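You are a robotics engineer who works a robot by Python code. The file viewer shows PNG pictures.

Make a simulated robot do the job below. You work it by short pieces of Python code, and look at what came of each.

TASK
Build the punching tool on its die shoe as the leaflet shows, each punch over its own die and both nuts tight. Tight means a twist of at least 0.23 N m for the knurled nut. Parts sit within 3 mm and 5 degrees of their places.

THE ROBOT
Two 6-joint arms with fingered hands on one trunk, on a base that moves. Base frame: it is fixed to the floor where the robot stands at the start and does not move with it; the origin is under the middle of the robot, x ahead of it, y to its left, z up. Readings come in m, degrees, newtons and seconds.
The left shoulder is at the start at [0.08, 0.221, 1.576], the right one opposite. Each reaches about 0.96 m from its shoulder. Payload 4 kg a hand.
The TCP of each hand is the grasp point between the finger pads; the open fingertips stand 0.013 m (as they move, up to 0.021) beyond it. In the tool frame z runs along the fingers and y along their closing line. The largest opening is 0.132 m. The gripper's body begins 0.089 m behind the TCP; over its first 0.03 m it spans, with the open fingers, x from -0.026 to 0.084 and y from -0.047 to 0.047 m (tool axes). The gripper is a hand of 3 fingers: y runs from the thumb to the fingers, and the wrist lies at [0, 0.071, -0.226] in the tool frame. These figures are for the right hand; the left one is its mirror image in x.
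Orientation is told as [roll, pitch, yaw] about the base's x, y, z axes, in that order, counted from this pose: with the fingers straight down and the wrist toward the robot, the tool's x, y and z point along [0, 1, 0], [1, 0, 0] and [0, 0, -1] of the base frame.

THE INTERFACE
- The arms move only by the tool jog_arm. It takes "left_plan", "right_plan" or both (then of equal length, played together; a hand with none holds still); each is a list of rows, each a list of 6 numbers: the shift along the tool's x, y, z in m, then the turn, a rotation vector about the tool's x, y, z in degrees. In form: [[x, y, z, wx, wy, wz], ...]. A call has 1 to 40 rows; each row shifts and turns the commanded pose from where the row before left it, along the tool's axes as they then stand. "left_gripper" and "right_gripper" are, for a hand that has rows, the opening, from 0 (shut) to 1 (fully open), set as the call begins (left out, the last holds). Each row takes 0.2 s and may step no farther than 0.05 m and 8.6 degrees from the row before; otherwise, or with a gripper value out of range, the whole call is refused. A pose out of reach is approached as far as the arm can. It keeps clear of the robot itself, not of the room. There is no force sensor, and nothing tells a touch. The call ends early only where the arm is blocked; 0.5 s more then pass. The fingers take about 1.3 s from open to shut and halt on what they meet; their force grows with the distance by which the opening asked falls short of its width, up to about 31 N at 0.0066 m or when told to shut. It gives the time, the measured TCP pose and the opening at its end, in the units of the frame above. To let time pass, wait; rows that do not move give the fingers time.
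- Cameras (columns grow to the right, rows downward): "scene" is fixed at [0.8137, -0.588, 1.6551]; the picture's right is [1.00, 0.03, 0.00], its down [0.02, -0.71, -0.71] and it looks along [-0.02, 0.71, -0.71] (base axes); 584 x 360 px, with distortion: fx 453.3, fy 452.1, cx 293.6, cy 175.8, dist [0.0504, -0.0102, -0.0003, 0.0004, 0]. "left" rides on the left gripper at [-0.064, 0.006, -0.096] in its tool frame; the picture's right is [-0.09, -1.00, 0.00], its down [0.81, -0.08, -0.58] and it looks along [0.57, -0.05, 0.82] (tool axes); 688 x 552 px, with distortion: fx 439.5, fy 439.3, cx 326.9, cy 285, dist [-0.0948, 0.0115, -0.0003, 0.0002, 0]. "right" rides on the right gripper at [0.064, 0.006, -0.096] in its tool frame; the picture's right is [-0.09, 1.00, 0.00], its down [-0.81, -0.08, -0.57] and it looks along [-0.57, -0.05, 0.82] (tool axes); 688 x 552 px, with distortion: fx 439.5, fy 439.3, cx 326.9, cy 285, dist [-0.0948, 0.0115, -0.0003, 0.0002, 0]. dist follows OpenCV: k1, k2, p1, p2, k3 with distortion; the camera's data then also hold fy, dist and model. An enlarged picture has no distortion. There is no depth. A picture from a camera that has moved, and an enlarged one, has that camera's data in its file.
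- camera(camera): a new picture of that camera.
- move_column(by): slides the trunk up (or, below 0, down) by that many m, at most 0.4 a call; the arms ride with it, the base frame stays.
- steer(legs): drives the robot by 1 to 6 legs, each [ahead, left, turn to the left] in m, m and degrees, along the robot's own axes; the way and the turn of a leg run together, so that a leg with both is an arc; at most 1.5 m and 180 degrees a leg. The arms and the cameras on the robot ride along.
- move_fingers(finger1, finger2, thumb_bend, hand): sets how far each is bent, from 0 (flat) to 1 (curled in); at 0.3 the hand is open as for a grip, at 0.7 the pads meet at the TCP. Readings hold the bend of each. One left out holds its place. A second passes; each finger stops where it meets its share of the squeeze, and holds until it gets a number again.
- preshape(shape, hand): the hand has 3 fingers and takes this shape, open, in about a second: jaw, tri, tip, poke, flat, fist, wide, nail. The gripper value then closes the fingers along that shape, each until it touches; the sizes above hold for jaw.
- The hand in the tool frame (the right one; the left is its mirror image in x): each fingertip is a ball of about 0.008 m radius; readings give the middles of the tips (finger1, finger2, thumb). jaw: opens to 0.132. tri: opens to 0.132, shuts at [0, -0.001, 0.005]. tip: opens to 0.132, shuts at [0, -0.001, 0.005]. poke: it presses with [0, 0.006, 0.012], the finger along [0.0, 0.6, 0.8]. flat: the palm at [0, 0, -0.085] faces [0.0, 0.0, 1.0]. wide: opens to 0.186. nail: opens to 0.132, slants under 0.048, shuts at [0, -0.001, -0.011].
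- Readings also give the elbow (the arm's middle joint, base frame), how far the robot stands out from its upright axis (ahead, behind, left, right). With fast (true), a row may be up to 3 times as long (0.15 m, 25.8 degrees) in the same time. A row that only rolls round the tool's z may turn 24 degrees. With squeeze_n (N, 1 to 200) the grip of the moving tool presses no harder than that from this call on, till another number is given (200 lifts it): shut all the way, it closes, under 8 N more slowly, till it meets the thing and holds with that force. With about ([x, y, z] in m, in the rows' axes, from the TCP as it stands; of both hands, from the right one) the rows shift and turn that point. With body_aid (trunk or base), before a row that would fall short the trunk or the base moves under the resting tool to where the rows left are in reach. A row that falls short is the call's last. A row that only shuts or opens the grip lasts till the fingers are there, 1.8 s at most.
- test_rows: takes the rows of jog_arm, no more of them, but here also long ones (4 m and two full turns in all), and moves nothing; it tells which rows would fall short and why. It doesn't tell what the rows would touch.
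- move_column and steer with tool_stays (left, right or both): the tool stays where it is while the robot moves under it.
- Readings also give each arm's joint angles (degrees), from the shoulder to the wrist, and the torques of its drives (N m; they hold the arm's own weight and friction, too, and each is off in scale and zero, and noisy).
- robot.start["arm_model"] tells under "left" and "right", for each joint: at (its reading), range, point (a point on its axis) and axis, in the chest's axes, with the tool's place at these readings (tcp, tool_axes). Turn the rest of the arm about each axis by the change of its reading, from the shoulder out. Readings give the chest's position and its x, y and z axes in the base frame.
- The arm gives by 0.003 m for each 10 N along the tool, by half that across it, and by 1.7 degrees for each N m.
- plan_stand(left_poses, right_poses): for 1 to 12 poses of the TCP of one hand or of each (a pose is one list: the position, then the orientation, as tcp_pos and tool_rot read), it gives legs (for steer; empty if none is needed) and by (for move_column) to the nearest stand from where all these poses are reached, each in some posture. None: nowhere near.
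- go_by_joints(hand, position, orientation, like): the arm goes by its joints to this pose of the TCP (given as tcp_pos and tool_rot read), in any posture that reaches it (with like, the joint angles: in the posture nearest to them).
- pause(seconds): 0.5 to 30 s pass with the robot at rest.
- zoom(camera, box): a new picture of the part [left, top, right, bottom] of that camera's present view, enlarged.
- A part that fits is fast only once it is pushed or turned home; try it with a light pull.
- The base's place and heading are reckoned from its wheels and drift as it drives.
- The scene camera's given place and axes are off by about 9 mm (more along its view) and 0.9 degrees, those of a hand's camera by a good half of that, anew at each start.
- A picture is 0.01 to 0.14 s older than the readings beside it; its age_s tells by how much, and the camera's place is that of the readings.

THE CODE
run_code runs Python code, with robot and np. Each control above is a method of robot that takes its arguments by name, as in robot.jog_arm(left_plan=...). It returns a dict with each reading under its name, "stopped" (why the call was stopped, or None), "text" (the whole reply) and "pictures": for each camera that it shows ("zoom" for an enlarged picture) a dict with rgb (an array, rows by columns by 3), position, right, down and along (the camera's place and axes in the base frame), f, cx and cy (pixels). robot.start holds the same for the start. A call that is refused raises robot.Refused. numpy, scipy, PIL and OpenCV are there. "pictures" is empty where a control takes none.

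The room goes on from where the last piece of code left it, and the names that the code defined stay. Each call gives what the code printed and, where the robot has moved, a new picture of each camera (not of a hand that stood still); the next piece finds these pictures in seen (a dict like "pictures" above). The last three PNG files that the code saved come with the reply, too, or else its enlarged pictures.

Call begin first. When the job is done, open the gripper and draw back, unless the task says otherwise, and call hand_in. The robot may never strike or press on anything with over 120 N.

Request:
begin()

```text
The code runs in /workdir/runs/start0.
time: 0.0
left_tcp_pos: [0.4424, 0.593, 0.9851]
left_tool_rot: [-0.1, 0.1, -0.1]
left_grip_width: 0.1321
left_shape: jaw
left_bend: [0.3, 0.3, 0.3]
left_fingertips: [[-0.0119, 0.0735, 0.0056], [0.012, 0.0739, 0.0052], [0.0002, -0.075, 0.0036]]
left_joint angles: [40.9, 31.8, 0.0, 53.8, -27.6, -115.1, -46.1]
left_joint torques: [-0.02, 19.26, -0.43, 6.27, -0.42, -0.49, 0.07]
left_elbow: [0.2523, 0.3697, 1.278]
right_tcp_pos: [0.6207, -0.1658, 0.9863]
right_tool_rot: [-0.2, 0.2, 0.1]
right_grip_width: 0.1318
right_shape: jaw
right_bend: [0.3, 0.3, 0.3]
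right_fingertips: [[0.0121, 0.0742, 0.0047], [-0.0126, 0.0741, 0.0043], [0.0003, -0.0751, 0.004]]
right_joint angles: [-4.9, 44.0, 0.0, 32.2, 3.5, -115.9, 5.3]
right_joint torques: [-0.29, 22.4, -0.8, 6.08, 0.0, -0.7, 0.12]
right_elbow: [0.3694, -0.1959, 1.3329]
trunk travel left (down, up): [-0.828, 0.012]
robot x, y, heading: [0.002, -0.0021, 0.1]
stands out: [0.75, 0.29, 0.65, 0.296]
chest position: [0.0057, 0.0009, 1.5766]
chest axes: [[1.0, 0.0, -0.0032], [0.0, 1.0, -0.0012], [0.0032, 0.0012, 1.0]]
at 0 s; pictures: scene, right, left
```

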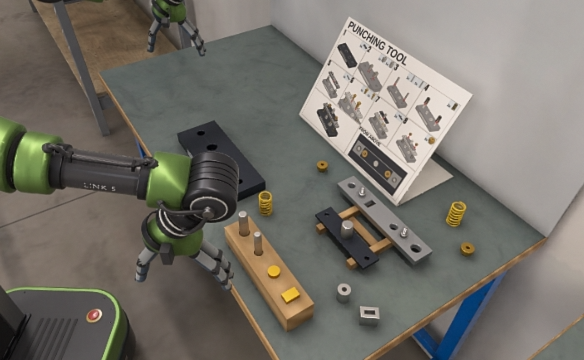

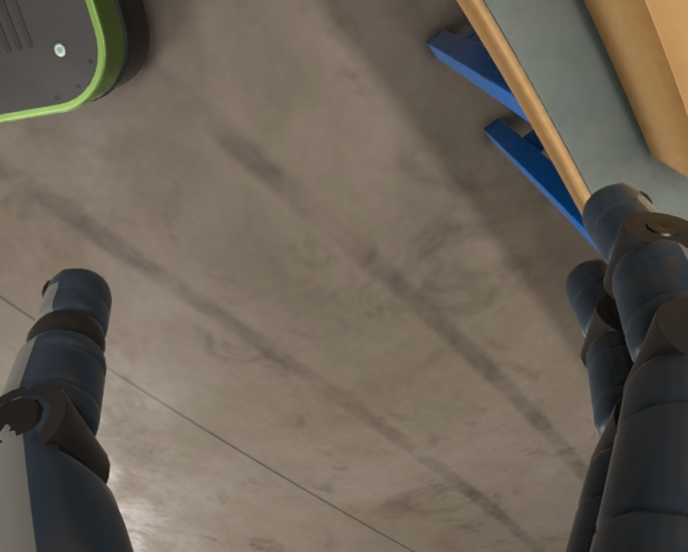

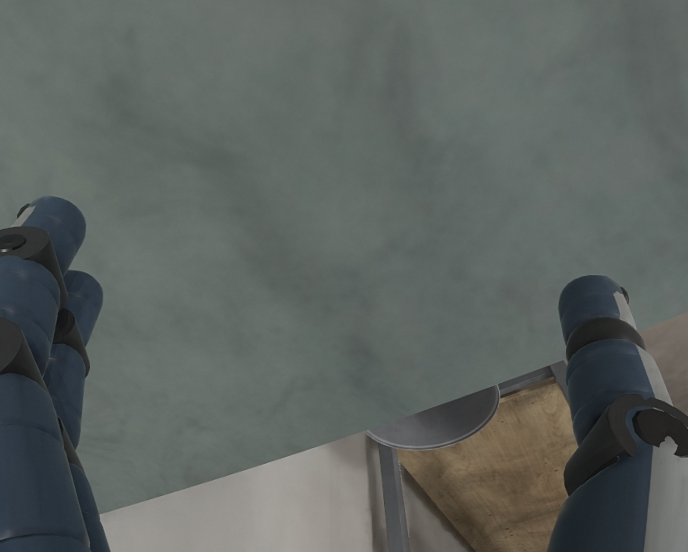

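```python
from PIL import Image
import os
print(os.getcwd())
def save(p,name):
    Image.fromarray(p['rgb'] if isinstance(p,dict) else p).save(name)
r=robot.zoom(camera='scene',box=[290,10,480,210]); save(r['pictures']['zoom'],'leaf.png')
print({k:(v if k!='rgb' else v.shape) for k,v in r['pictures']['zoom'].items()})
r=robot.zoom(camera='scene',box=[300,150,490,340]); save(r['pictures']['zoom'],'parts.png')
r=robot.zoom(camera='scene',box=[160,110,340,340]); save(r['pictures']['zoom'],'parts2.png')
print(robot.start['arm_model'])
print(robot.start.keys())
```

```text
/workdir/runs/start0
{'position': array([ 0.8137, -0.588 ,  1.6551]), 'right': array([0.9996, 0.0287, 0.    ]), 'down': array([ 0.0203, -0.7075, -0.7064]), 'along': array([-0.0203,  0.7061, -0.7078]), 'f': 816.9, 'cx': 128.7, 'cy': 297.5, 'age_s': 0.125, 'rgb': (359, 584, 3)}
{'left': {'at': [40.88, 31.82, 0.0, 53.78, -27.62, -115.12, -46.1], 'range': [[-107.0, 107.0], [-66.0, 124.0], [0.0, 0.0], [2.0, 147.0], [-164.0, 164.0], [-115.0, 115.0], [-172.0, 172.0]], 'point': [[0.0746, 0.2189, 0.1042], [0.075, 0.219, 0.0006], [0.1201, 0.2579, -0.0948], [0.2498, 0.3699, -0.2973], [0.3302, 0.4394, -0.3432], [0.5056, 0.5912, -0.3603], [0.4609, 0.5913, -0.4141]], 'axis': [[-0.0032, -0.0012, 1.0], [0.6545, -0.756, 0.0012], [0.0, 0.0, 0.0], [0.6545, -0.756, 0.0012], [-0.754, -0.6527, 0.0735], [0.5546, -0.6926, -0.4612], [0.6388, -0.0008, 0.7694]], 'slides': [False, False, False, False, False, False, False], 'tcp': [0.436, 0.5915, -0.5862], 'tool_axes': [[-0.0003, 1.0, 0.0013], [1.0, 0.0003, 0.0052], [0.0052, 0.0013, -1.0]]}, 'right': {'at': [-4.88, 43.98, 0.0, 32.16, 3.48, -115.88, 5.27], 'range': [[-107.0, 107.0], [-66.0, 124.0], [0.0, 0.0], [2.0, 147.0], [-164.0, 164.0], [-115.0, 115.0], [-172.0, 172.0]], 'point': [[0.0746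, -0.2228, 0.1037], [0.075, -0.2226, 0.0001], [0.1531, -0.2159, -0.0806], [0.3624, -0.1979, -0.2424], [0.4594, -0.1895, -0.3052], [0.6846, -0.1702, -0.3601], [0.6398, -0.1702, -0.414]], 'axis': [[0.0032, 0.0012, -1.0], [0.0852, -0.9964, -0.0009], [0.0, 0.0, 0.0], [0.0852, -0.9964, -0.0009], [0.9681, 0.0829, -0.2364], [0.0707, -0.9957, -0.0599], [-0.6389, 0.0009, -0.7693]], 'slides': [False, False, False, False, False, False, False], 'tcp': [0.615, -0.17, -0.5861], 'tool_axes': [[0.0, 1.0, 0.0012], [1.0, 0.0, 0.0051], [0.0051, 0.0012, -1.0]]}}
dict_keys(['stopped', 'text', 'time', 'left_tcp_pos', 'left_tool_rot', 'left_grip_width', 'left_shape', 'left_bend', 'left_fingertips', 'left_joint angles', 'left_joint torques', 'left_elbow', 'right_tcp_pos', 'right_tool_rot', 'right_grip_width', 'right_shape', 'right_bend', 'right_fingertips', 'right_joint angles', 'right_joint torques', 'right_elbow', 'trunk travel left (down, up)', 'robot x, y, heading', 'stands out', 'chest position', 'chest axes', 'pictures', 'arm_model'])
at 0 s; pictures: leaf.png, parts.png, parts2.png
```

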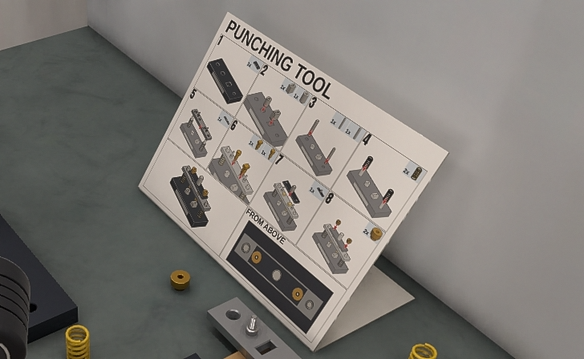

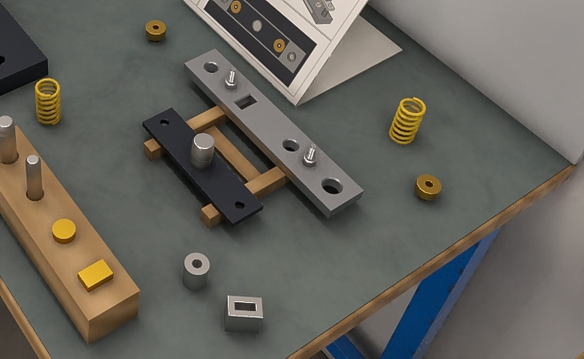

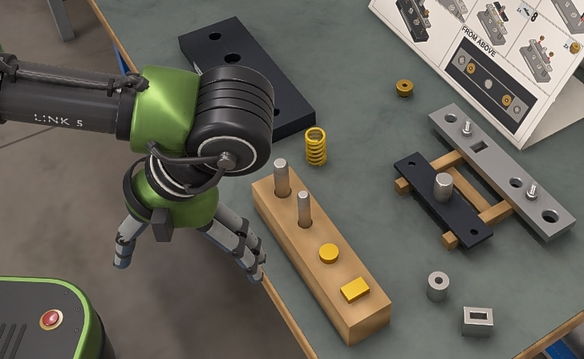

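```python
import cv2
def zs(cam,box,name,scale=2):
    r=robot.zoom(camera=cam,box=box); p=r['pictures']['zoom']
    im=Image.fromarray(p['rgb']); im=im.resize((int(im.width*scale),int(im.height*scale)),Image.LANCZOS); im.save(name); return p
a=zs('scene',[310,30,407,90],'l1.png')
b=zs('scene',[300,65,397,125],'l2.png')
c=zs('scene',[365,65,462,125],'l3.png')
```

```text
at 0 s; pictures: l1.png, l2.png, l3.png
```

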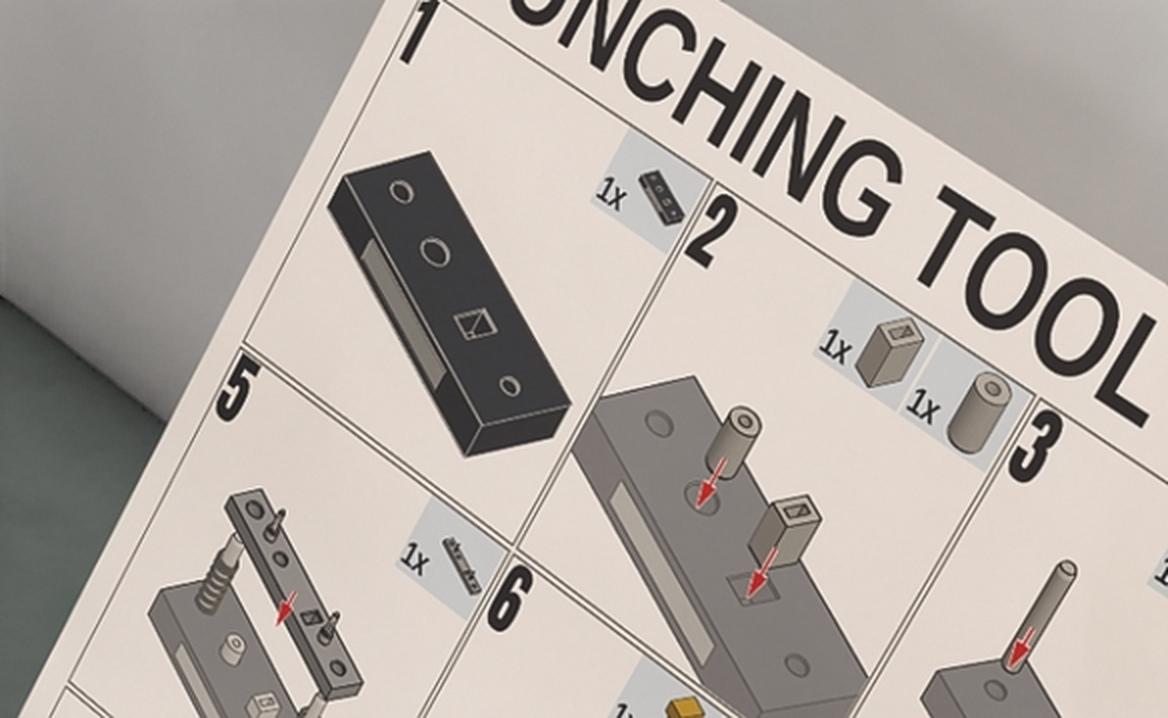

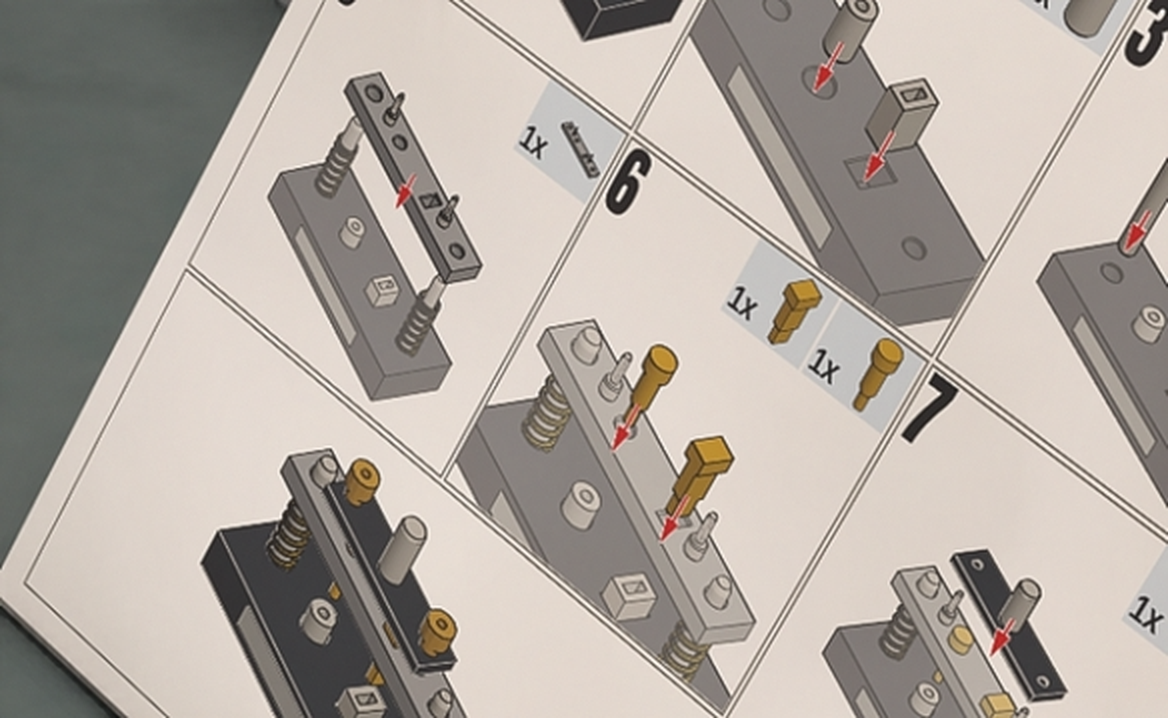

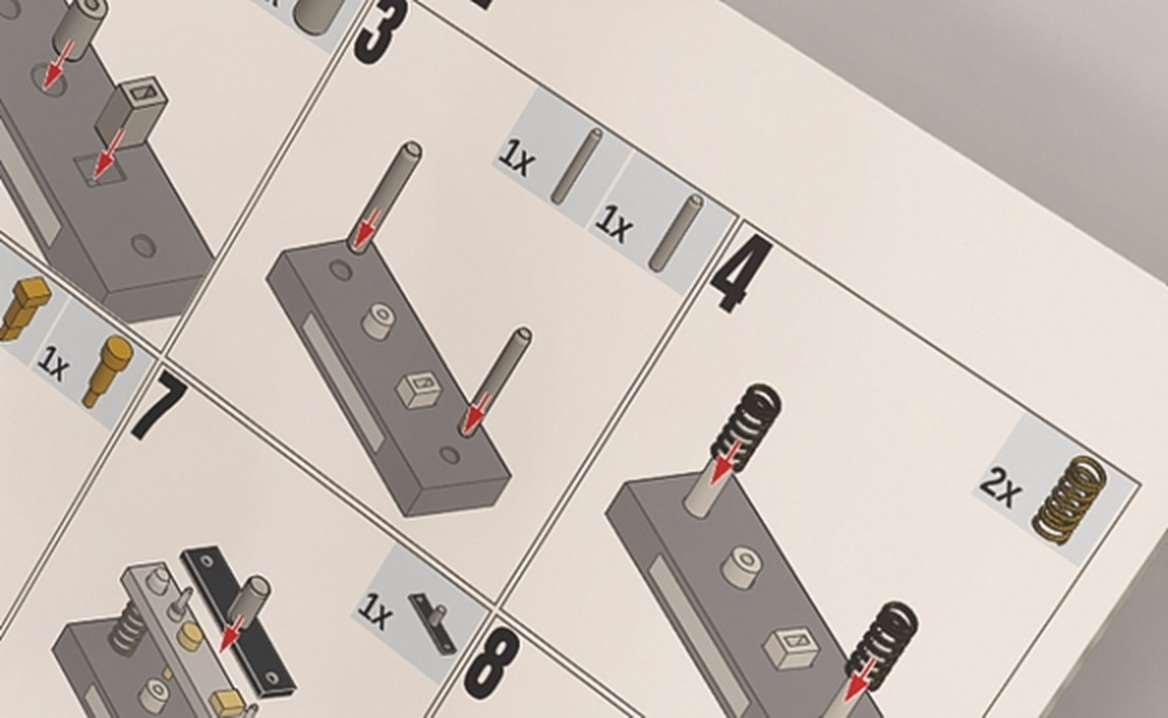

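```python
d=zs('scene',[300,95,397,155],'l4.png')
e=zs('scene',[350,105,447,165],'l5.png')
f=zs('scene',[335,135,432,200],'l6.png')
```

```text
at 0 s; pictures: l4.png, l5.png, l6.png
```

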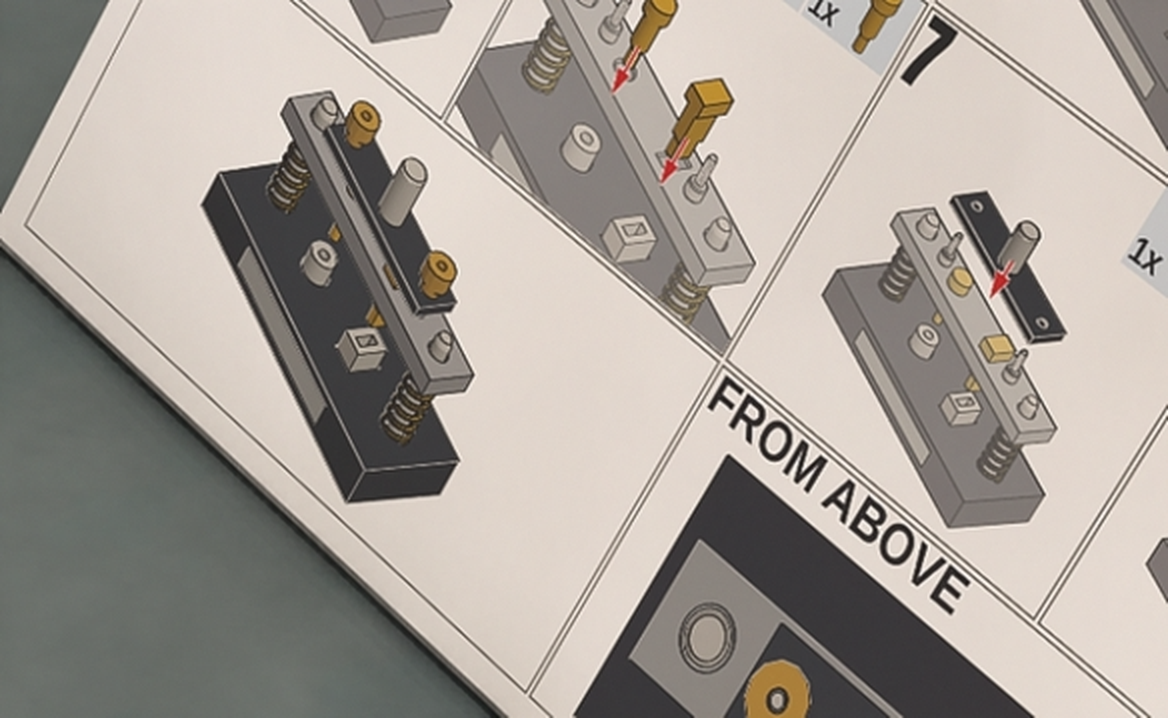

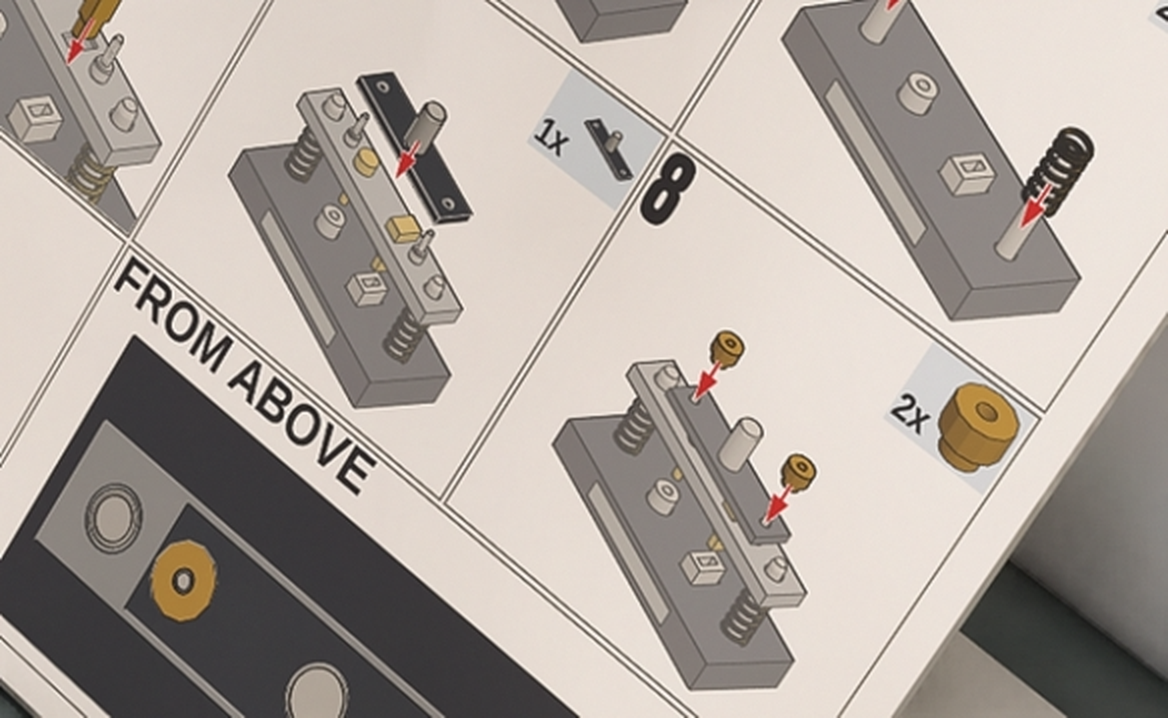

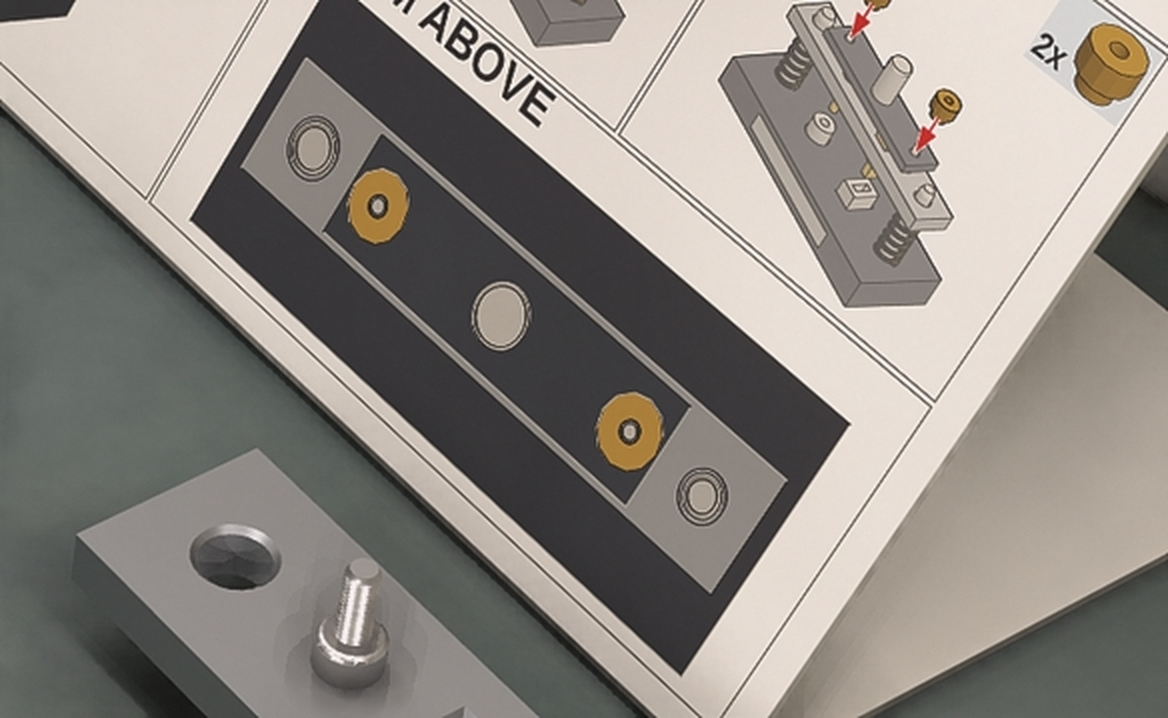

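```python
a=zs('scene',[315,170,445,275],'l1.png')
b=zs('scene',[215,185,345,335],'l2.png')
c=zs('scene',[310,255,407,335],'l3.png')
```

```text
at 0 s; pictures: l1.png, l2.png, l3.png
```

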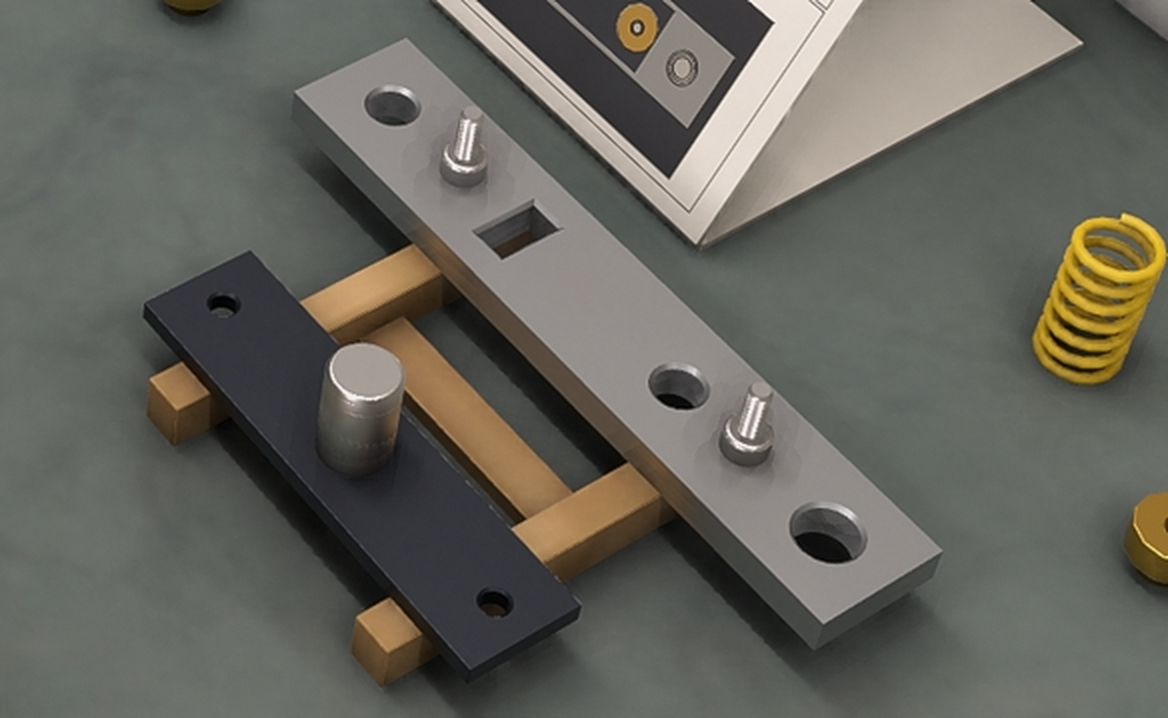

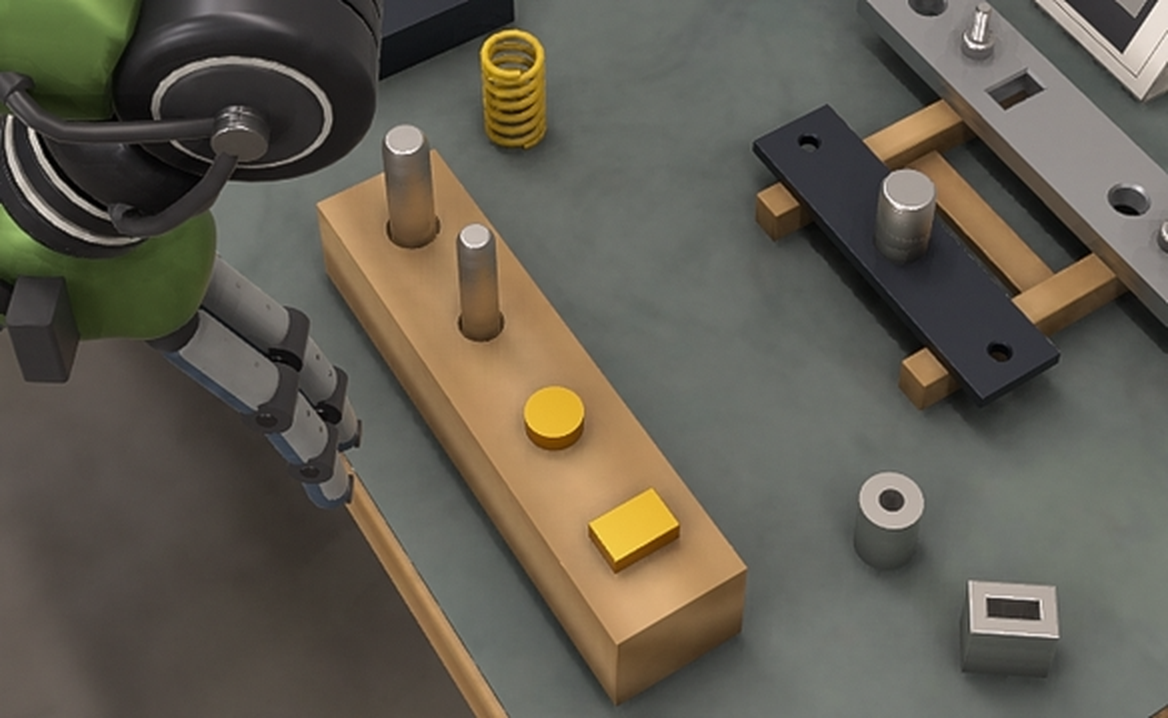

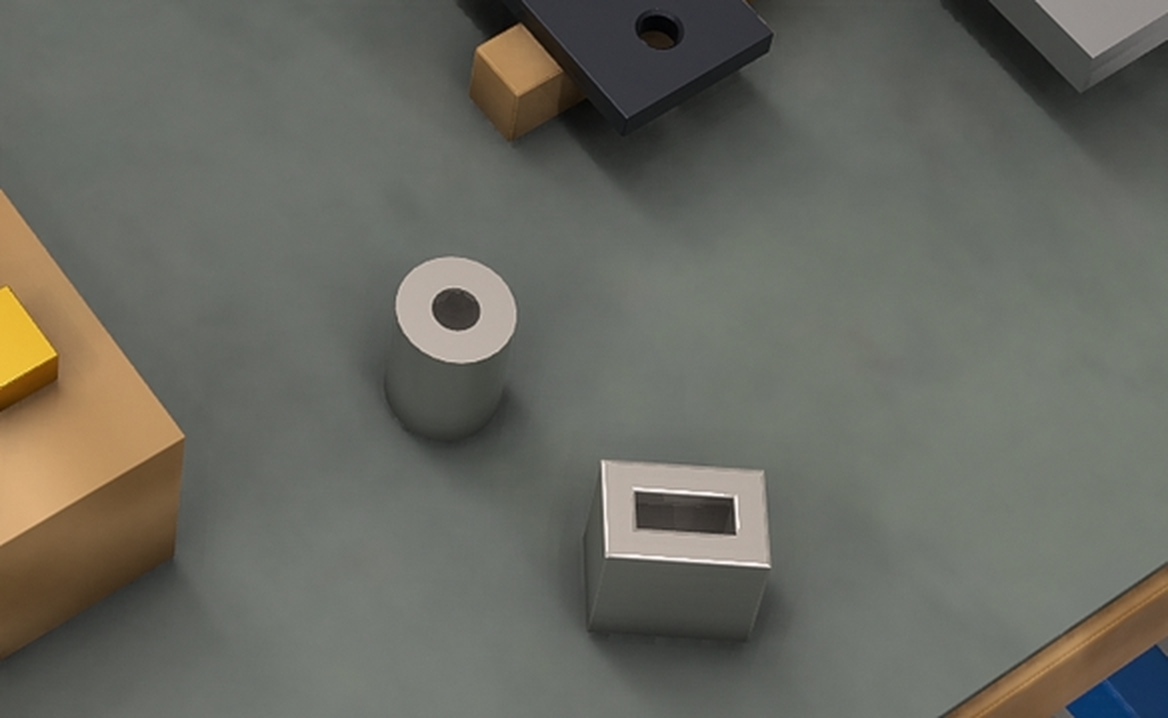

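```python
from scipy.spatial.transform import Rotation as Rot
np.set_printoptions(precision=4,suppress=True,linewidth=160)
R0=np.array([[0,1,0],[1,0,0],[0,0,-1]],float).T
def rpy2R(rpy): return Rot.from_euler('xyz',rpy,degrees=True).as_matrix()@R0
def R2rpy(R): return Rot.from_matrix(R@R0.T).as_euler('xyz',degrees=True)
for k,p in robot.start['pictures'].items(): print(k,{a:(b if a!='rgb' else b.shape) for a,b in p.items()})
def Kof(p):
    return np.array([[p['f'],0,p['cx']],[0,p.get('fy',p['f']),p['cy']],[0,0,1]],float), np.array(p.get('dist',[0]*5),float)
def camR(p):
    M=np.array([p['right'],p['down'],p['along']],float).T
    u,s,vt=np.linalg.svd(M); return u@vt
def ray(p,uv):
    K,D=Kof(p)
    n=cv2.undistortPointsIter(np.array(uv,float).reshape(-1,1,2),K,D,None,None,(3,50,1e-9)).reshape(-1,2)
    d=np.c_[n,np.ones(len(n))]@camR(p).T
    return d/np.linalg.norm(d,axis=1,keepdims=True)
def onz(p,uv,z):
    d=ray(p,uv); o=np.array(p['position'],float)
    return o+d*((z-o[2])/d[:,2])[:,None]
def proj(p,X):
    K,D=Kof(p); Xc=(np.array(X,float).reshape(-1,3)-np.array(p['position']))@camR(p)
    return cv2.projectPoints(Xc,np.zeros(3),np.zeros(3),K,D)[0].reshape(-1,2)
def tri(obs):
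    A=np.zeros((3,3));b=np.zeros(3)
    for p,uv in obs:
        d=ray(p,uv)[0];P=np.eye(3)-np.outer(d,d);A+=P;b+=P@np.array(p['position'])
    X=np.linalg.solve(A,b)
    return X,[np.round(proj(p,X)[0]-np.array(uv),1) for p,uv in obs]
S0=robot.start['pictures']['scene']
for z in (0.8,0.85,0.9):
    print(z); print(onz(S0,[(100,70),(272,358),(547,236),(270,26),(287,331),(365,358)],z))
print(tri([(S0,(287,331)),(robot.start['pictures']['right'],(652,155))]))
```

```text
scene {'position': array([ 0.8137, -0.588 ,  1.6551]), 'right': array([0.9996, 0.0287, 0.    ]), 'down': array([ 0.0203, -0.7075, -0.7064]), 'along': array([-0.0203,  0.7061, -0.7078]), 'f': 453.3, 'cx': 293.6, 'cy': 175.8, 'fy': 452.1, 'dist': array([ 0.0504, -0.0102, -0.0003,  0.0004,  0.    ]), 'model': 'radial', 'age_s': 0.125, 'rgb': (360, 584, 3)}
right {'position': array([ 0.6281, -0.1031,  1.0821]), 'right': array([ 0.9957, -0.0923, -0.0005]), 'down': array([-0.0751, -0.8129,  0.5775]), 'along': array([-0.0537, -0.575 , -0.8164]), 'f': 439.5, 'cx': 326.9, 'cy': 285.0, 'fy': 439.3, 'dist': array([-0.0948,  0.0115, -0.0003,  0.0002,  0.    ]), 'model': 'radial', 'age_s': 0.112, 'rgb': (552, 688, 3)}
left {'position': array([0.4482, 0.5323, 1.0824]), 'right': array([-0.9956, -0.0937,  0.0007]), 'down': array([-0.0763,  0.8149,  0.5746]), 'along': array([-0.0544,  0.572 , -0.8185]), 'f': 439.5, 'cx': 326.9, 'cy': 285.0, 'fy': 439.3, 'dist': array([-0.0948,  0.0115, -0.0003,  0.0002,  0.    ]), 'model': 'radial', 'age_s': 0.103, 'rgb': (552, 688, 3)}
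0.8
[[ 0.1109  0.7594  0.8   ]
 [ 0.7623 -0.2239  0.8   ]
 [ 1.3825  0.084   0.8   ]
 [ 0.6719  1.0998  0.8   ]
 [ 0.7886 -0.1698  0.8   ]
 [ 0.9379 -0.2184  0.8   ]]
0.85
[[ 0.152   0.6806  0.85  ]
 [ 0.7653 -0.2452  0.85  ]
 [ 1.3493  0.0447  0.85  ]
 [ 0.6802  1.0011  0.85  ]
 [ 0.7901 -0.1942  0.85  ]
 [ 0.9307 -0.24    0.85  ]]
0.9
[[ 0.1931  0.6018  0.9   ]
 [ 0.7683 -0.2664  0.9   ]
 [ 1.316   0.0054  0.9   ]
 [ 0.6885  0.9024  0.9   ]
 [ 0.7915 -0.2187  0.9   ]
 [ 0.9234 -0.2616  0.9   ]]
(array([ 0.7937, -0.1939,  0.857 ]), [array([ 1.9, -1.9]), array([-9. ,  4.9])])
at 0 s; pictures: none, as the robot has not moved
```

```python
from scipy.optimize import least_squares
AM=robot.start['arm_model']
def fk(hand,q):
    m=AM[hand]; T=np.eye(4); pts=[]
    for i in range(7):
        a=np.array(m['axis'][i]); p=np.array(m['point'][i])
        pts.append(T[:3,:3]@p+T[:3,3])
        if i==2: continue
        R=Rot.from_rotvec(a/np.linalg.norm(a)*np.radians(q[i]-m['at'][i])).as_matrix()
        Ti=np.eye(4);Ti[:3,:3]=R;Ti[:3,3]=p-R@p; T=T@Ti
    Rt=np.array(m['tool_axes']).T
    return T[:3,:3]@np.array(m['tcp'])+T[:3,3], T[:3,:3]@Rt, pts
def ik(hand,P,R,q0):
    m=AM[hand]; idx=[0,1,3,4,5,6]
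    lo=np.array([m['range'][i][0] for i in idx]);hi=np.array([m['range'][i][1] for i in idx])
    def full(x):
        q=np.zeros(7);q[idx]=x;return q
    def res(x):
        p,r,_=fk(hand,full(x)); return np.r_[(p-P)*1000,Rot.from_matrix(r@R.T).as_rotvec()*200]
    s=least_squares(res,np.clip(np.array(q0,float)[idx],lo+.01,hi-.01),bounds=(lo,hi),max_nfev=60)
    return full(s.x),np.linalg.norm(s.fun)
th=np.radians(33.5); U=np.array([np.cos(th),np.sin(th)]);V=np.array([-np.sin(th),np.cos(th)])
pts={'shoe_far':((199,132),.88),'shoe_near':((247,182),.88),'spr1':((265,211),.85),'spr2':((454,222),.85),'nut1':((322,167),.86),'nut2':((467,249),.86),'pil1':((244,233),.9),'pil2':((258,253),.9),'pun1':((274,271),.91),'pun2':((290,295),.91),'die1':((343,298),.85),'die2':((368,321),.85),'holder':((383,219),.88),'top':((347,237),.87),'leafL':((299,117),.85),'leafR':((396,205),.85),'corner':((547,236),.85)}
for k,(uv,z) in pts.items():
    X=onz(S0,[uv],z)[0]; print(k,X,'u,v',round(X[:2]@U,3),round(X[:2]@V,3))
```

```text
shoe_far [0.5345 0.3434 0.88  ] u,v 0.635 -0.009
shoe_near [0.6811 0.1611 0.88  ] u,v 0.657 -0.242
spr1 [0.7274 0.0973 0.85  ] u,v 0.66 -0.32
spr2 [1.1577 0.0775 0.85  ] u,v 1.008 -0.574
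nut1 [0.8617 0.2387 0.86  ] u,v 0.85 -0.277
nut2 [ 1.1642 -0.0038  0.86  ] u,v 0.969 -0.646
pil1 [ 0.6934 -0.0067  0.9   ] u,v 0.575 -0.388
pil2 [ 0.7269 -0.0563  0.9   ] u,v 0.575 -0.448
pun1 [ 0.7622 -0.104   0.91  ] u,v 0.578 -0.507
pun2 [ 0.7946 -0.1544  0.91  ] u,v 0.577 -0.567
die1 [ 0.8977 -0.1229  0.85  ] u,v 0.681 -0.598
die2 [ 0.9424 -0.1697  0.85  ] u,v 0.692 -0.662
holder [0.992  0.0563 0.88  ] u,v 0.858 -0.501
top [0.9114 0.012  0.87  ] u,v 0.767 -0.493
leafL [0.7993 0.4554 0.85  ] u,v 0.918 -0.061
leafR [1.034  0.1249 0.85  ] u,v 0.931 -0.467
corner [1.3493 0.0447 0.85  ] u,v 1.15 -0.707
at 0 s; pictures: none, as the robot has not moved
```

```python
import time
t0=time.time()
def scan(hand,P,yaws,q0):
    out=[];q=q0
    for y in yaws:
        qq,e=ik(hand,P,rpy2R([0,0,y]),q)
        if e<1: q=qq
        out.append((y,e,qq))
    return out
for dz in (-0.68,-0.58,-0.48,-0.38):
  for d in (0.35,0.45,0.55,0.62,0.7):
    P=np.array([0.075+d,-0.2226,dz])
    o=scan('right',P,[0,20,40,60,90,120,150,170],[20,44,0,50,-60,-80,70])
    print(dz,d,' '.join(f"{y}:{'ok' if e<1 else '--'}" for y,e,q in o), np.round(o[4][2]),np.round(o[0][2]))
print(time.time()-t0)
```

```text
-0.68 0.35 0:-- 20:-- 40:ok 60:ok 90:ok 120:ok 150:ok 170:ok [-11.  -3.   0.  86. -39. -92. -77.] [   0.    5.    0.   75.   -0. -115.   -0.]
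-0.68 0.45 0:ok 20:ok 40:ok 60:ok 90:ok 120:ok 150:ok 170:ok [ -9.  14.   0.  66. -40. -88. -77.] [   0.   27.    0.   45.   -0. -113.   -0.]
-0.68 0.55 0:-- 20:-- 40:-- 60:-- 90:ok 120:ok 150:ok 170:ok [ -7.  39.   0.  24. -42. -74. -67.] [  0.  47.   0.  12.  -0. -92.  -0.]
-0.68 0.62 0:-- 20:-- 40:-- 60:-- 90:-- 120:-- 150:-- 170:-- [ -6.  47.   0.  12. -44. -64. -62.] [  0.  49.   0.  12.  -0. -87.  -0.]
-0.68 0.7 0:-- 20:-- 40:-- 60:-- 90:-- 120:-- 150:-- 170:-- [ -5.  49.   0.  12. -45. -57. -60.] [  0.  51.   0.  12.  -0. -80.  -0.]
-0.58 0.35 0:-- 20:-- 40:-- 60:-- 90:ok 120:ok 150:ok 170:ok [ -11.   -4.    0.  104.  -41. -105.  -88.] [   0.   -7.    0.  102.   -0. -115.   -0.]
-0.58 0.45 0:-- 20:-- 40:-- 60:-- 90:ok 120:ok 150:ok 170:ok [  -9.   11.    0.   86.  -40. -101.  -88.] [   0.   15.    0.   74.   -0. -115.   -0.]
-0.58 0.55 0:ok 20:ok 40:ok 60:ok 90:ok 120:ok 150:ok 170:ok [ -7.  28.   0.  60. -40. -94. -84.] [   0.   47.    0.   27.   -0. -114.   -0.]
-0.58 0.62 0:-- 20:-- 40:-- 60:-- 90:ok 120:ok 150:ok 170:ok [ -6.  49.   0.  23. -40. -81. -74.] [   0.   56.    0.   12.   -0. -101.   -0.]
-0.58 0.7 0:-- 20:-- 40:-- 60:-- 90:-- 120:-- 150:-- 170:-- [ -5.  56.   0.  12. -42. -68. -68.] [  0.  58.   0.  12.  -0. -93.  -0.]
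-0.48 0.35 0:-- 20:-- 40:-- 60:-- 90:-- 120:-- 150:-- 170:-- [ -11.   -2.    0.  118.  -45. -115. -100.] [   0.  -15.    0.  122.   -0. -115.   -0.]
-0.48 0.45 0:-- 20:-- 40:-- 60:-- 90:ok 120:ok 150:ok 170:ok [  -9.   14.    0.   99.  -44. -113.  -99.] [   0.    4.    0.  102.   -0. -115.   -0.]
-0.48 0.55 0:-- 20:-- 40:-- 60:-- 90:ok 120:ok 150:ok 170:ok [  -7.   29.    0.   77.  -42. -106.  -95.] [   0.   67.    0.    2.   -0. -115.    0.]
-0.48 0.62 0:-- 20:-- 40:ok 60:-- 90:-- 120:-- 150:-- 170:-- [ -7.  67.   0.   2. -40. -84. -74.] [   0.   64.    0.   12.   -0. -114.   -0.]
-0.48 0.7 0:-- 20:-- 40:-- 60:-- 90:-- 120:-- 150:-- 170:-- [ -6.  64.   0.  12. -40. -79. -75.] [   0.   65.    0.   12.   -0. -105.   -0.]
-0.38 0.35 0:-- 20:-- 40:-- 60:-- 90:-- 120:-- 150:-- 170:-- [ -11.   -1.    0.  132.  -49. -115. -111.] [   0.  -20.    0.  138.   -0. -115.   -0.]
-0.38 0.45 0:-- 20:-- 40:-- 60:-- 90:-- 120:-- 150:-- 170:-- [  -9.   16.    0.  112.  -48. -115. -111.] [   0.   -1.    0.  120.   -0. -115.   -0.]
-0.38 0.55 0:-- 20:-- 40:-- 60:-- 90:-- 120:-- 150:-- 170:-- [  -7.   33.    0.   87.  -46. -115. -105.] [   0.   22.    0.   90.   -0. -115.   -0.]
-0.38 0.62 0:-- 20:-- 40:-- 60:-- 90:ok 120:ok 150:ok 170:ok [  -6.   45.    0.   66.  -43. -110.  -99.] [   0.   76.    0.    2.   -0. -115.    0.]
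-0.38 0.7 0:-- 20:-- 40:-- 60:-- 90:ok 120:-- 150:-- 170:-- [ -6.  69.   0.  17. -40. -91. -83.] [   0.   73.    0.   11.   -0. -115.   -0.]
7.092149972915649
at 0 s; pictures: none, as the robot has not moved
```

```python
last=dict(robot.start); cmd={}
def meas(h): return np.array(last[h+'_tcp_pos'],float), rpy2R(last[h+'_tool_rot'])
def sync(h=None):
    for hh in ([h] if h else ['left','right']): cmd[hh]=meas(hh)
sync()
def upd(r):
    for k,v in r.items():
        if k!='pictures': last[k]=v
    if r.get('stopped'): print('STOPPED:',r['stopped'])
    return r
def mkrows(P0,Ra,P1,Rb,step=0.03,astep=7,n=None,rv=None):
    if rv is None: rv=Rot.from_matrix(Rb@Ra.T).as_rotvec()
    if n is None: n=max(1,int(np.ceil(np.linalg.norm(P1-P0)/step-1e-6)),int(np.ceil(np.degrees(np.linalg.norm(rv))/astep-1e-6)))
    rows=[];Rc=Ra
    for i in range(n):
        rows.append(list(Rc.T@(P1-P0)/n)+list(np.degrees(Rc.T@rv/n)))
        Rc=Rot.from_rotvec(rv/n).as_matrix()@Rc
    return [[float(x) for x in r] for r in rows]
def integ(P,R,rows):
    P=P.copy()
    for r in rows:
        P=P+R@np.array(r[:3]); R=R@Rot.from_rotvec(np.radians(r[3:])).as_matrix()
    return P,R
def status(h='right'):
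    P,R=meas(h);Pc,Rc=cmd[h]
    print(f"t={last['time']:.1f} {h} P={P} rpy={np.array(last[h+'_tool_rot'])} err_mm={np.round((P-Pc)*1000,1)} errdeg={np.round(np.degrees(Rot.from_matrix(R@Rc.T).as_rotvec()),1)} w={last[h+'_grip_width']:.4f} q={np.round(last[h+'_joint angles']).astype(int)}")
def play(h,rows,grip=None,quiet=False,**kw):
    r=None
    for i in range(0,len(rows),40):
        ch=rows[i:i+40]; a={h+'_plan':ch}
        if grip is not None and i==0: a[h+'_gripper']=float(grip)
        r=upd(robot.jog_arm(**a,**kw)); cmd[h]=integ(*cmd[h],ch)
        if r.get('stopped'):
            print(r['text'][:600]); status(h); sync(h); raise RuntimeError('stopped')
    if not quiet: status(h)
    return r
def torows(h,P=None,rpy=None,R=None,dyaw=None,**k):
    P0,Ra=cmd[h]
    P1=P0 if P is None else np.array(P,float)
    rv=None
    if dyaw is not None: rv=np.radians([0,0,dyaw])
    Rb=R if R is not None else (rpy2R(rpy) if rpy is not None else Ra)
    return mkrows(P0,Ra,P1,Rb,rv=rv,**k)
def goto(h,P=None,rpy=None,R=None,dyaw=None,step=0.03,astep=7,grip=None,test=False,quiet=False,**kw):
    rows=torows(h,P,rpy,R,dyaw,step=step,astep=astep)
    if test:
        print(robot.test_rows(**{h+'_plan':rows[:40]})['text']); return
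    return play(h,rows,grip,quiet,**kw)
def rel(h,d,**k): return goto(h,cmd[h][0]+np.array(d,float),**k)
goto('right',[0.60,-0.22,1.08],[0,0,90],test=True)
goto('left',[0.55,0.42,1.08],[0,0,-70],test=True)
print(onz(S0,[(106,134),(103,106)],0))
```

```text
right hand would fall short: row 1, 2, 3, 4, 5, 6, 7, 8, 9, 10, 11, 12, 13 (row 1: joint 5 at its end (1 is at the shoulder); short by 0.008 m and 5.0 degrees; another posture of the arm reaches the last pose; with body_aid the robot looks for a place from which the rows are in reach)
right fingertips at the last pose, as now bent (base frame): [[0.586, -0.149, 1.076], [0.61, -0.149, 1.076], [0.598, -0.298, 1.077]]
every row is in reach
left fingertips at the last pose, as now bent (base frame): [[0.563, 0.346, 1.076], [0.586, 0.354, 1.076], [0.523, 0.49, 1.078]]
[[-0.2994  1.3659  0.    ]
 [-0.4002  1.6261  0.    ]]
at 0 s; pictures: scene
```

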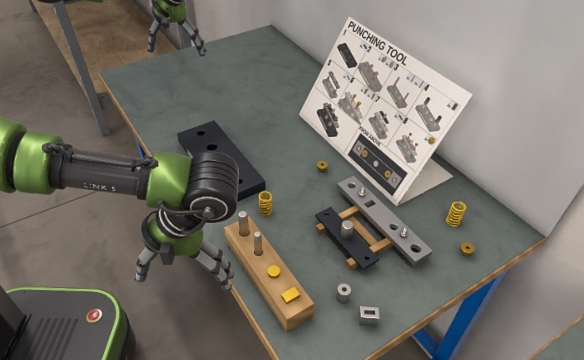

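```python
rows=torows('right',[0.62,-0.2,1.05],[0,-20,0])
print(robot.test_rows(right_plan=rows)['text'])
play('right',rows)
goto('right',[0.60,-0.22,1.08],[0,0,90],test=True)
goto('left',[0.55,0.42,1.08],[0,0,-70])
```

```text
right hand would fall short: row 1, 2, 3 (row 1: joint 5 at its end (1 is at the shoulder); short by 0.024 m and 7.0 degrees; no clear posture reaches the last pose from here; it does with the base -0.071 m ahead and 0.071 to the left; it does with the tool turned by [10.0, -11.0, 4.0] degrees about the base axes; with body_aid the robot looks for a place from which the rows are in reach)
right fingertips at the last pose, as now bent (base frame): [[0.689, -0.191, 1.072], [0.689, -0.215, 1.072], [0.549, -0.203, 1.021]]
t=0.5 right P=[ 0.6209 -0.1658  0.9859] rpy=[-0.2  0.3  0.1] err_mm=[  0.9  34.2 -64.1] errdeg=[-0.2 20.3  0.1] w=0.1318 q=[  -5   44    0   32    3 -116    5]
every row is in reach
right fingertips at the last pose, as now bent (base frame): [[0.598, -0.115, 1.022], [0.62, -0.115, 1.014], [0.609, -0.264, 1.019]]
t=3.7 left P=[0.5475 0.4196 1.0815] rpy=[ -0.1   0.3 -70. ] err_mm=[-2.5 -0.4  1.5] errdeg=[0.2 0.2 0. ] w=0.1321 q=[  15   21    0   87  -42 -107  -98]
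at 4 s; pictures: scene, left
```

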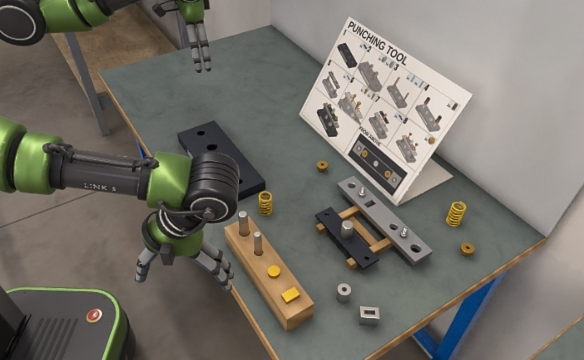

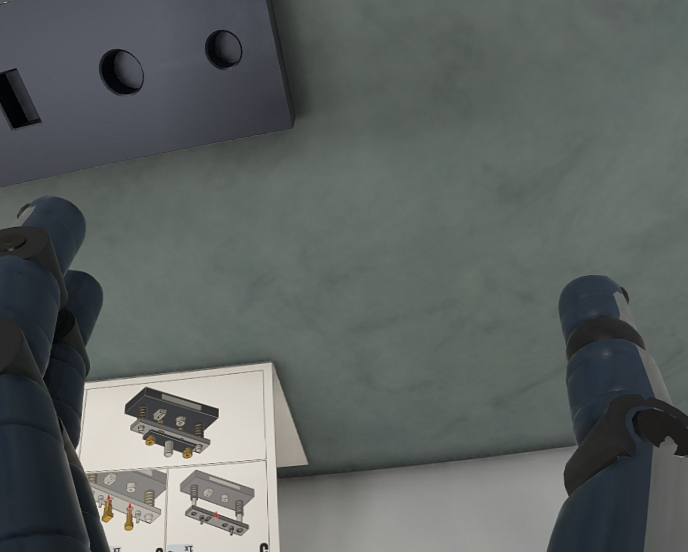

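```python
sync('right')
def play(h,rows,grip=None,quiet=False,check=True,**kw):
    r=None
    for i in range(0,len(rows),40):
        ch=rows[i:i+40]; a={h+'_plan':ch}
        if check:
            t=robot.test_rows(**a)['text']
            if 'every row is in reach' not in t:
                print(t); raise RuntimeError('not in reach')
        if grip is not None and i==0: a[h+'_gripper']=float(grip)
        r=upd(robot.jog_arm(**a,**kw)); cmd[h]=integ(*cmd[h],ch)
        e=np.linalg.norm(meas(h)[0]-cmd[h][0])
        if r.get('stopped') or e>0.012:
            print(r['text'][:900]); status(h); sync(h); raise RuntimeError('stopped')
    if not quiet: status(h)
    return r
goto('right',[0.60,-0.21,1.02],[0,0,80],test=True)
r=goto('right',[0.60,-0.21,1.02],[0,0,80])
print(r['text']); print(r.keys())
goto('right',[0.60,-0.22,1.08],[0,0,90])
```

```text
right hand would fall short: row 1, 2, 3, 4, 5, 6, 7, 8, 9 (row 1: joint 5 at its end (1 is at the shoulder); short by 0.004 m and 3.0 degrees; another posture of the arm reaches the last pose; with body_aid the robot looks for a place from which the rows are in reach)
right fingertips at the last pose, as now bent (base frame): [[0.599, -0.138, 1.016], [0.623, -0.142, 1.016], [0.585, -0.287, 1.017]]
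right hand would fall short: row 1, 2, 3, 4, 5, 6, 7, 8, 9 (row 1: joint 5 at its end (1 is at the shoulder); short by 0.004 m and 3.0 degrees; another posture of the arm reaches the last pose; with body_aid the robot looks for a place from which the rows are in reach)
right fingertips at the last pose, as now bent (base frame): [[0.599, -0.138, 1.016], [0.623, -0.142, 1.016], [0.585, -0.287, 1.017]]
Traceback (most recent call last):
  File "code10", line 19, in <module>
    r=goto('right',[0.60,-0.21,1.02],[0,0,80])
  File "code8", line 50, in goto
    return play(h,rows,grip,quiet,**kw)
  File "code10", line 10, in play
    print(t); raise RuntimeError('not in reach')
              ^^^^^^^^^^^^^^^^^^^^^^^^^^^^^^^^^^
RuntimeError: not in reach
at 4 s; pictures: scene
```

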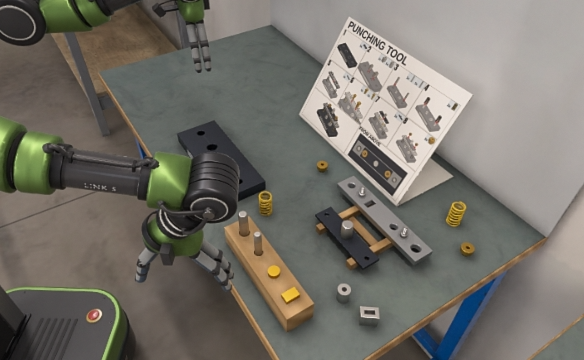

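```python
def chest():
    return np.array(last['chest position'],float), np.array(last['chest axes'],float).T
def fkw(h,q):
    c,A=chest(); p,r,pts=fk(h,q); return c+A@p, A@r, [c+A@x for x in pts]
def ikw(h,P,R,q0=None):
    c,A=chest(); return ik(h,A.T@(np.array(P)-c),A.T@R,last[h+'_joint angles'] if q0 is None else q0)
def poses2rows(P0,Ra,poses,step=0.035,astep=7.5):
    rows=[]
    for P,R in poses:
        rows+=mkrows(P0,Ra,P,R,step=step,astep=astep); P0,Ra=P,R
    return rows
def jpath(h,P,R,q1=None,verbose=True):
    q0=np.array(last[h+'_joint angles'],float)
    qq,e=ikw(h,P,R,q1 if q1 is not None else q0)
    if e>1: print('IK fail',e,qq); raise RuntimeError('ik')
    P0,Ra=cmd[h]; f0=fkw(h,q0); dP=P0-f0[0]; dR=Rot.from_matrix(Ra@f0[1].T).as_rotvec()
    n=max(2,int(np.ceil(np.abs(qq-q0).max()/5)))
    poses=[]
    for i in range(1,n+1):
        s=i/n; p,r,_=fkw(h,q0+(qq-q0)*s)
        poses.append((p+dP*(1-s),Rot.from_rotvec(dR*(1-s)).as_matrix()@r))
    poses[-1]=(np.array(P,float),R)
    tips=np.array(last[h+'_fingertips'])
    low=min((p+tips@r.T)[:,2].min() for p,r in poses)
    if verbose: print('q',np.round(qq),'lowest tip',round(low,3),'n',n)
    return poses2rows(P0,Ra,poses),poses,low
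print(fkw('right',last['right_joint angles'])[0],meas('right')[0])
rows,poses,low=jpath('right',[0.60,-0.22,1.08],rpy2R([0,0,90]))
for p,r in poses: print(p,np.round(R2rpy(r)))
print(robot.test_rows(right_plan=rows)['text'])
```

```text
[ 0.6183 -0.1703  0.9877] [ 0.6209 -0.1663  0.9858]
q [  -8.   24.    0.   82.  -42. -107.  -94.] lowest tip 0.98 n 20
[ 0.6274 -0.1659  0.9869] [ 1. -2.  5.]
[ 0.633  -0.1655  0.9886] [ 2. -4.  9.]
[ 0.6378 -0.1652  0.9908] [ 2. -6. 14.]
[ 0.6417 -0.1651  0.9935] [ 2. -7. 18.]
[ 0.6447 -0.1652  0.9967] [ 2. -9. 23.]
[ 0.6469 -0.1655  1.0002] [  2. -10.  28.]
[ 0.6482 -0.1662  1.004 ] [  2. -11.  33.]
[ 0.6486 -0.1673  1.0082] [  1. -12.  38.]
[ 0.6483 -0.1688  1.0126] [  1. -12.  42.]
[ 0.6471 -0.1707  1.0173] [ -0. -12.  47.]
[ 0.6453 -0.1731  1.0222] [ -1. -12.  52.]
[ 0.6427 -0.1761  1.0274] [ -1. -11.  57.]
[ 0.6394 -0.1796  1.0328] [ -2. -11.  61.]
[ 0.6355 -0.1837  1.0386] [ -2. -10.  66.]
[ 0.6309 -0.1884  1.0446] [-2. -9. 70.]
[ 0.6258 -0.1936  1.0509] [-2. -7. 74.]
[ 0.6201 -0.1994  1.0576] [-2. -6. 79.]
[ 0.6139 -0.2057  1.0646] [-2. -4. 83.]
[ 0.6072 -0.2126  1.0721] [-1. -2. 86.]
[ 0.6  -0.22  1.08] [ 0.  0. 90.]
every row is in reach
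right fingertips at the last pose, as now bent (base frame): [[0.586, -0.149, 1.076], [0.61, -0.149, 1.077], [0.598, -0.298, 1.077]]
at 4 s; pictures: scene
```

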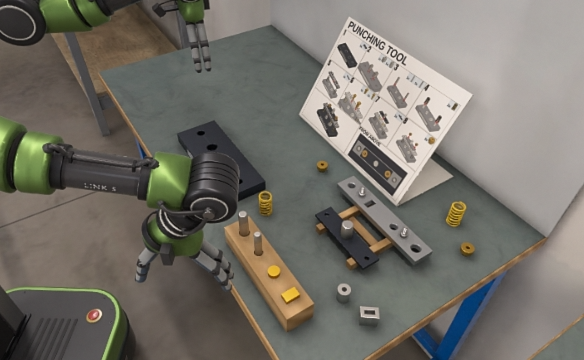

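```python
r=play('right',rows); print(r['text'])
```

```text
t=9.0 right P=[ 0.5979 -0.2229  1.0809] rpy=[-0.2 -0.1 89.8] err_mm=[-2.1 -2.9  0.9] errdeg=[ 0.1 -0.2 -0.2] w=0.1318 q=[  -8   23    0   84  -42 -108  -95]
time: 9.0
left_tcp_pos: [0.5474, 0.4194, 1.0817]
left_tool_rot: [-0.1, 0.3, -70.0]
left_grip_width: 0.1321
left_shape: jaw
left_bend: [0.3, 0.3, 0.3]
left_fingertips: [[-0.0119, 0.0735, 0.0056], [0.012, 0.0739, 0.0052], [0.0002, -0.075, 0.0036]]
left_joint angles: [15.0, 20.9, 0.0, 87.1, -42.3, -106.9, -98.1]
left_joint torques: [-0.17, 16.36, 0.05, 6.99, -0.52, -0.01, 0.1]
left_elbow: [0.2441, 0.2642, 1.2383]
right_tcp_pos: [0.5979, -0.2229, 1.0809]
right_tool_rot: [-0.2, -0.1, 89.8]
right_grip_width: 0.1318
right_shape: jaw
right_bend: [0.3, 0.3, 0.3]
right_fingertips: [[0.0121, 0.0742, 0.0047], [-0.0126, 0.0741, 0.0043], [0.0003, -0.0751, 0.004]]
right_joint angles: [-7.5, 22.7, 0.0, 84.5, -41.9, -107.7, -95.2]
right_joint torques: [-0.56, 16.59, -0.62, 7.63, -0.57, -0.21, 0.05]
right_elbow: [0.2546, -0.1967, 1.2435]
right joints allow a turn about the tool's z of: [10.0, -80.0]
trunk travel left (down, up): [-0.828, 0.012]
robot x, y, heading: [0.002, -0.0021, 0.1]
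stands out: [0.64, 0.29, 0.504, 0.309]
chest position: [0.0058, 0.0012, 1.5762]
chest axes: [[1.0, 0.0, -0.0029], [0.0, 1.0, -0.0005], [0.0029, 0.0005, 1.0]]
at 9 s; pictures: scene, right
```

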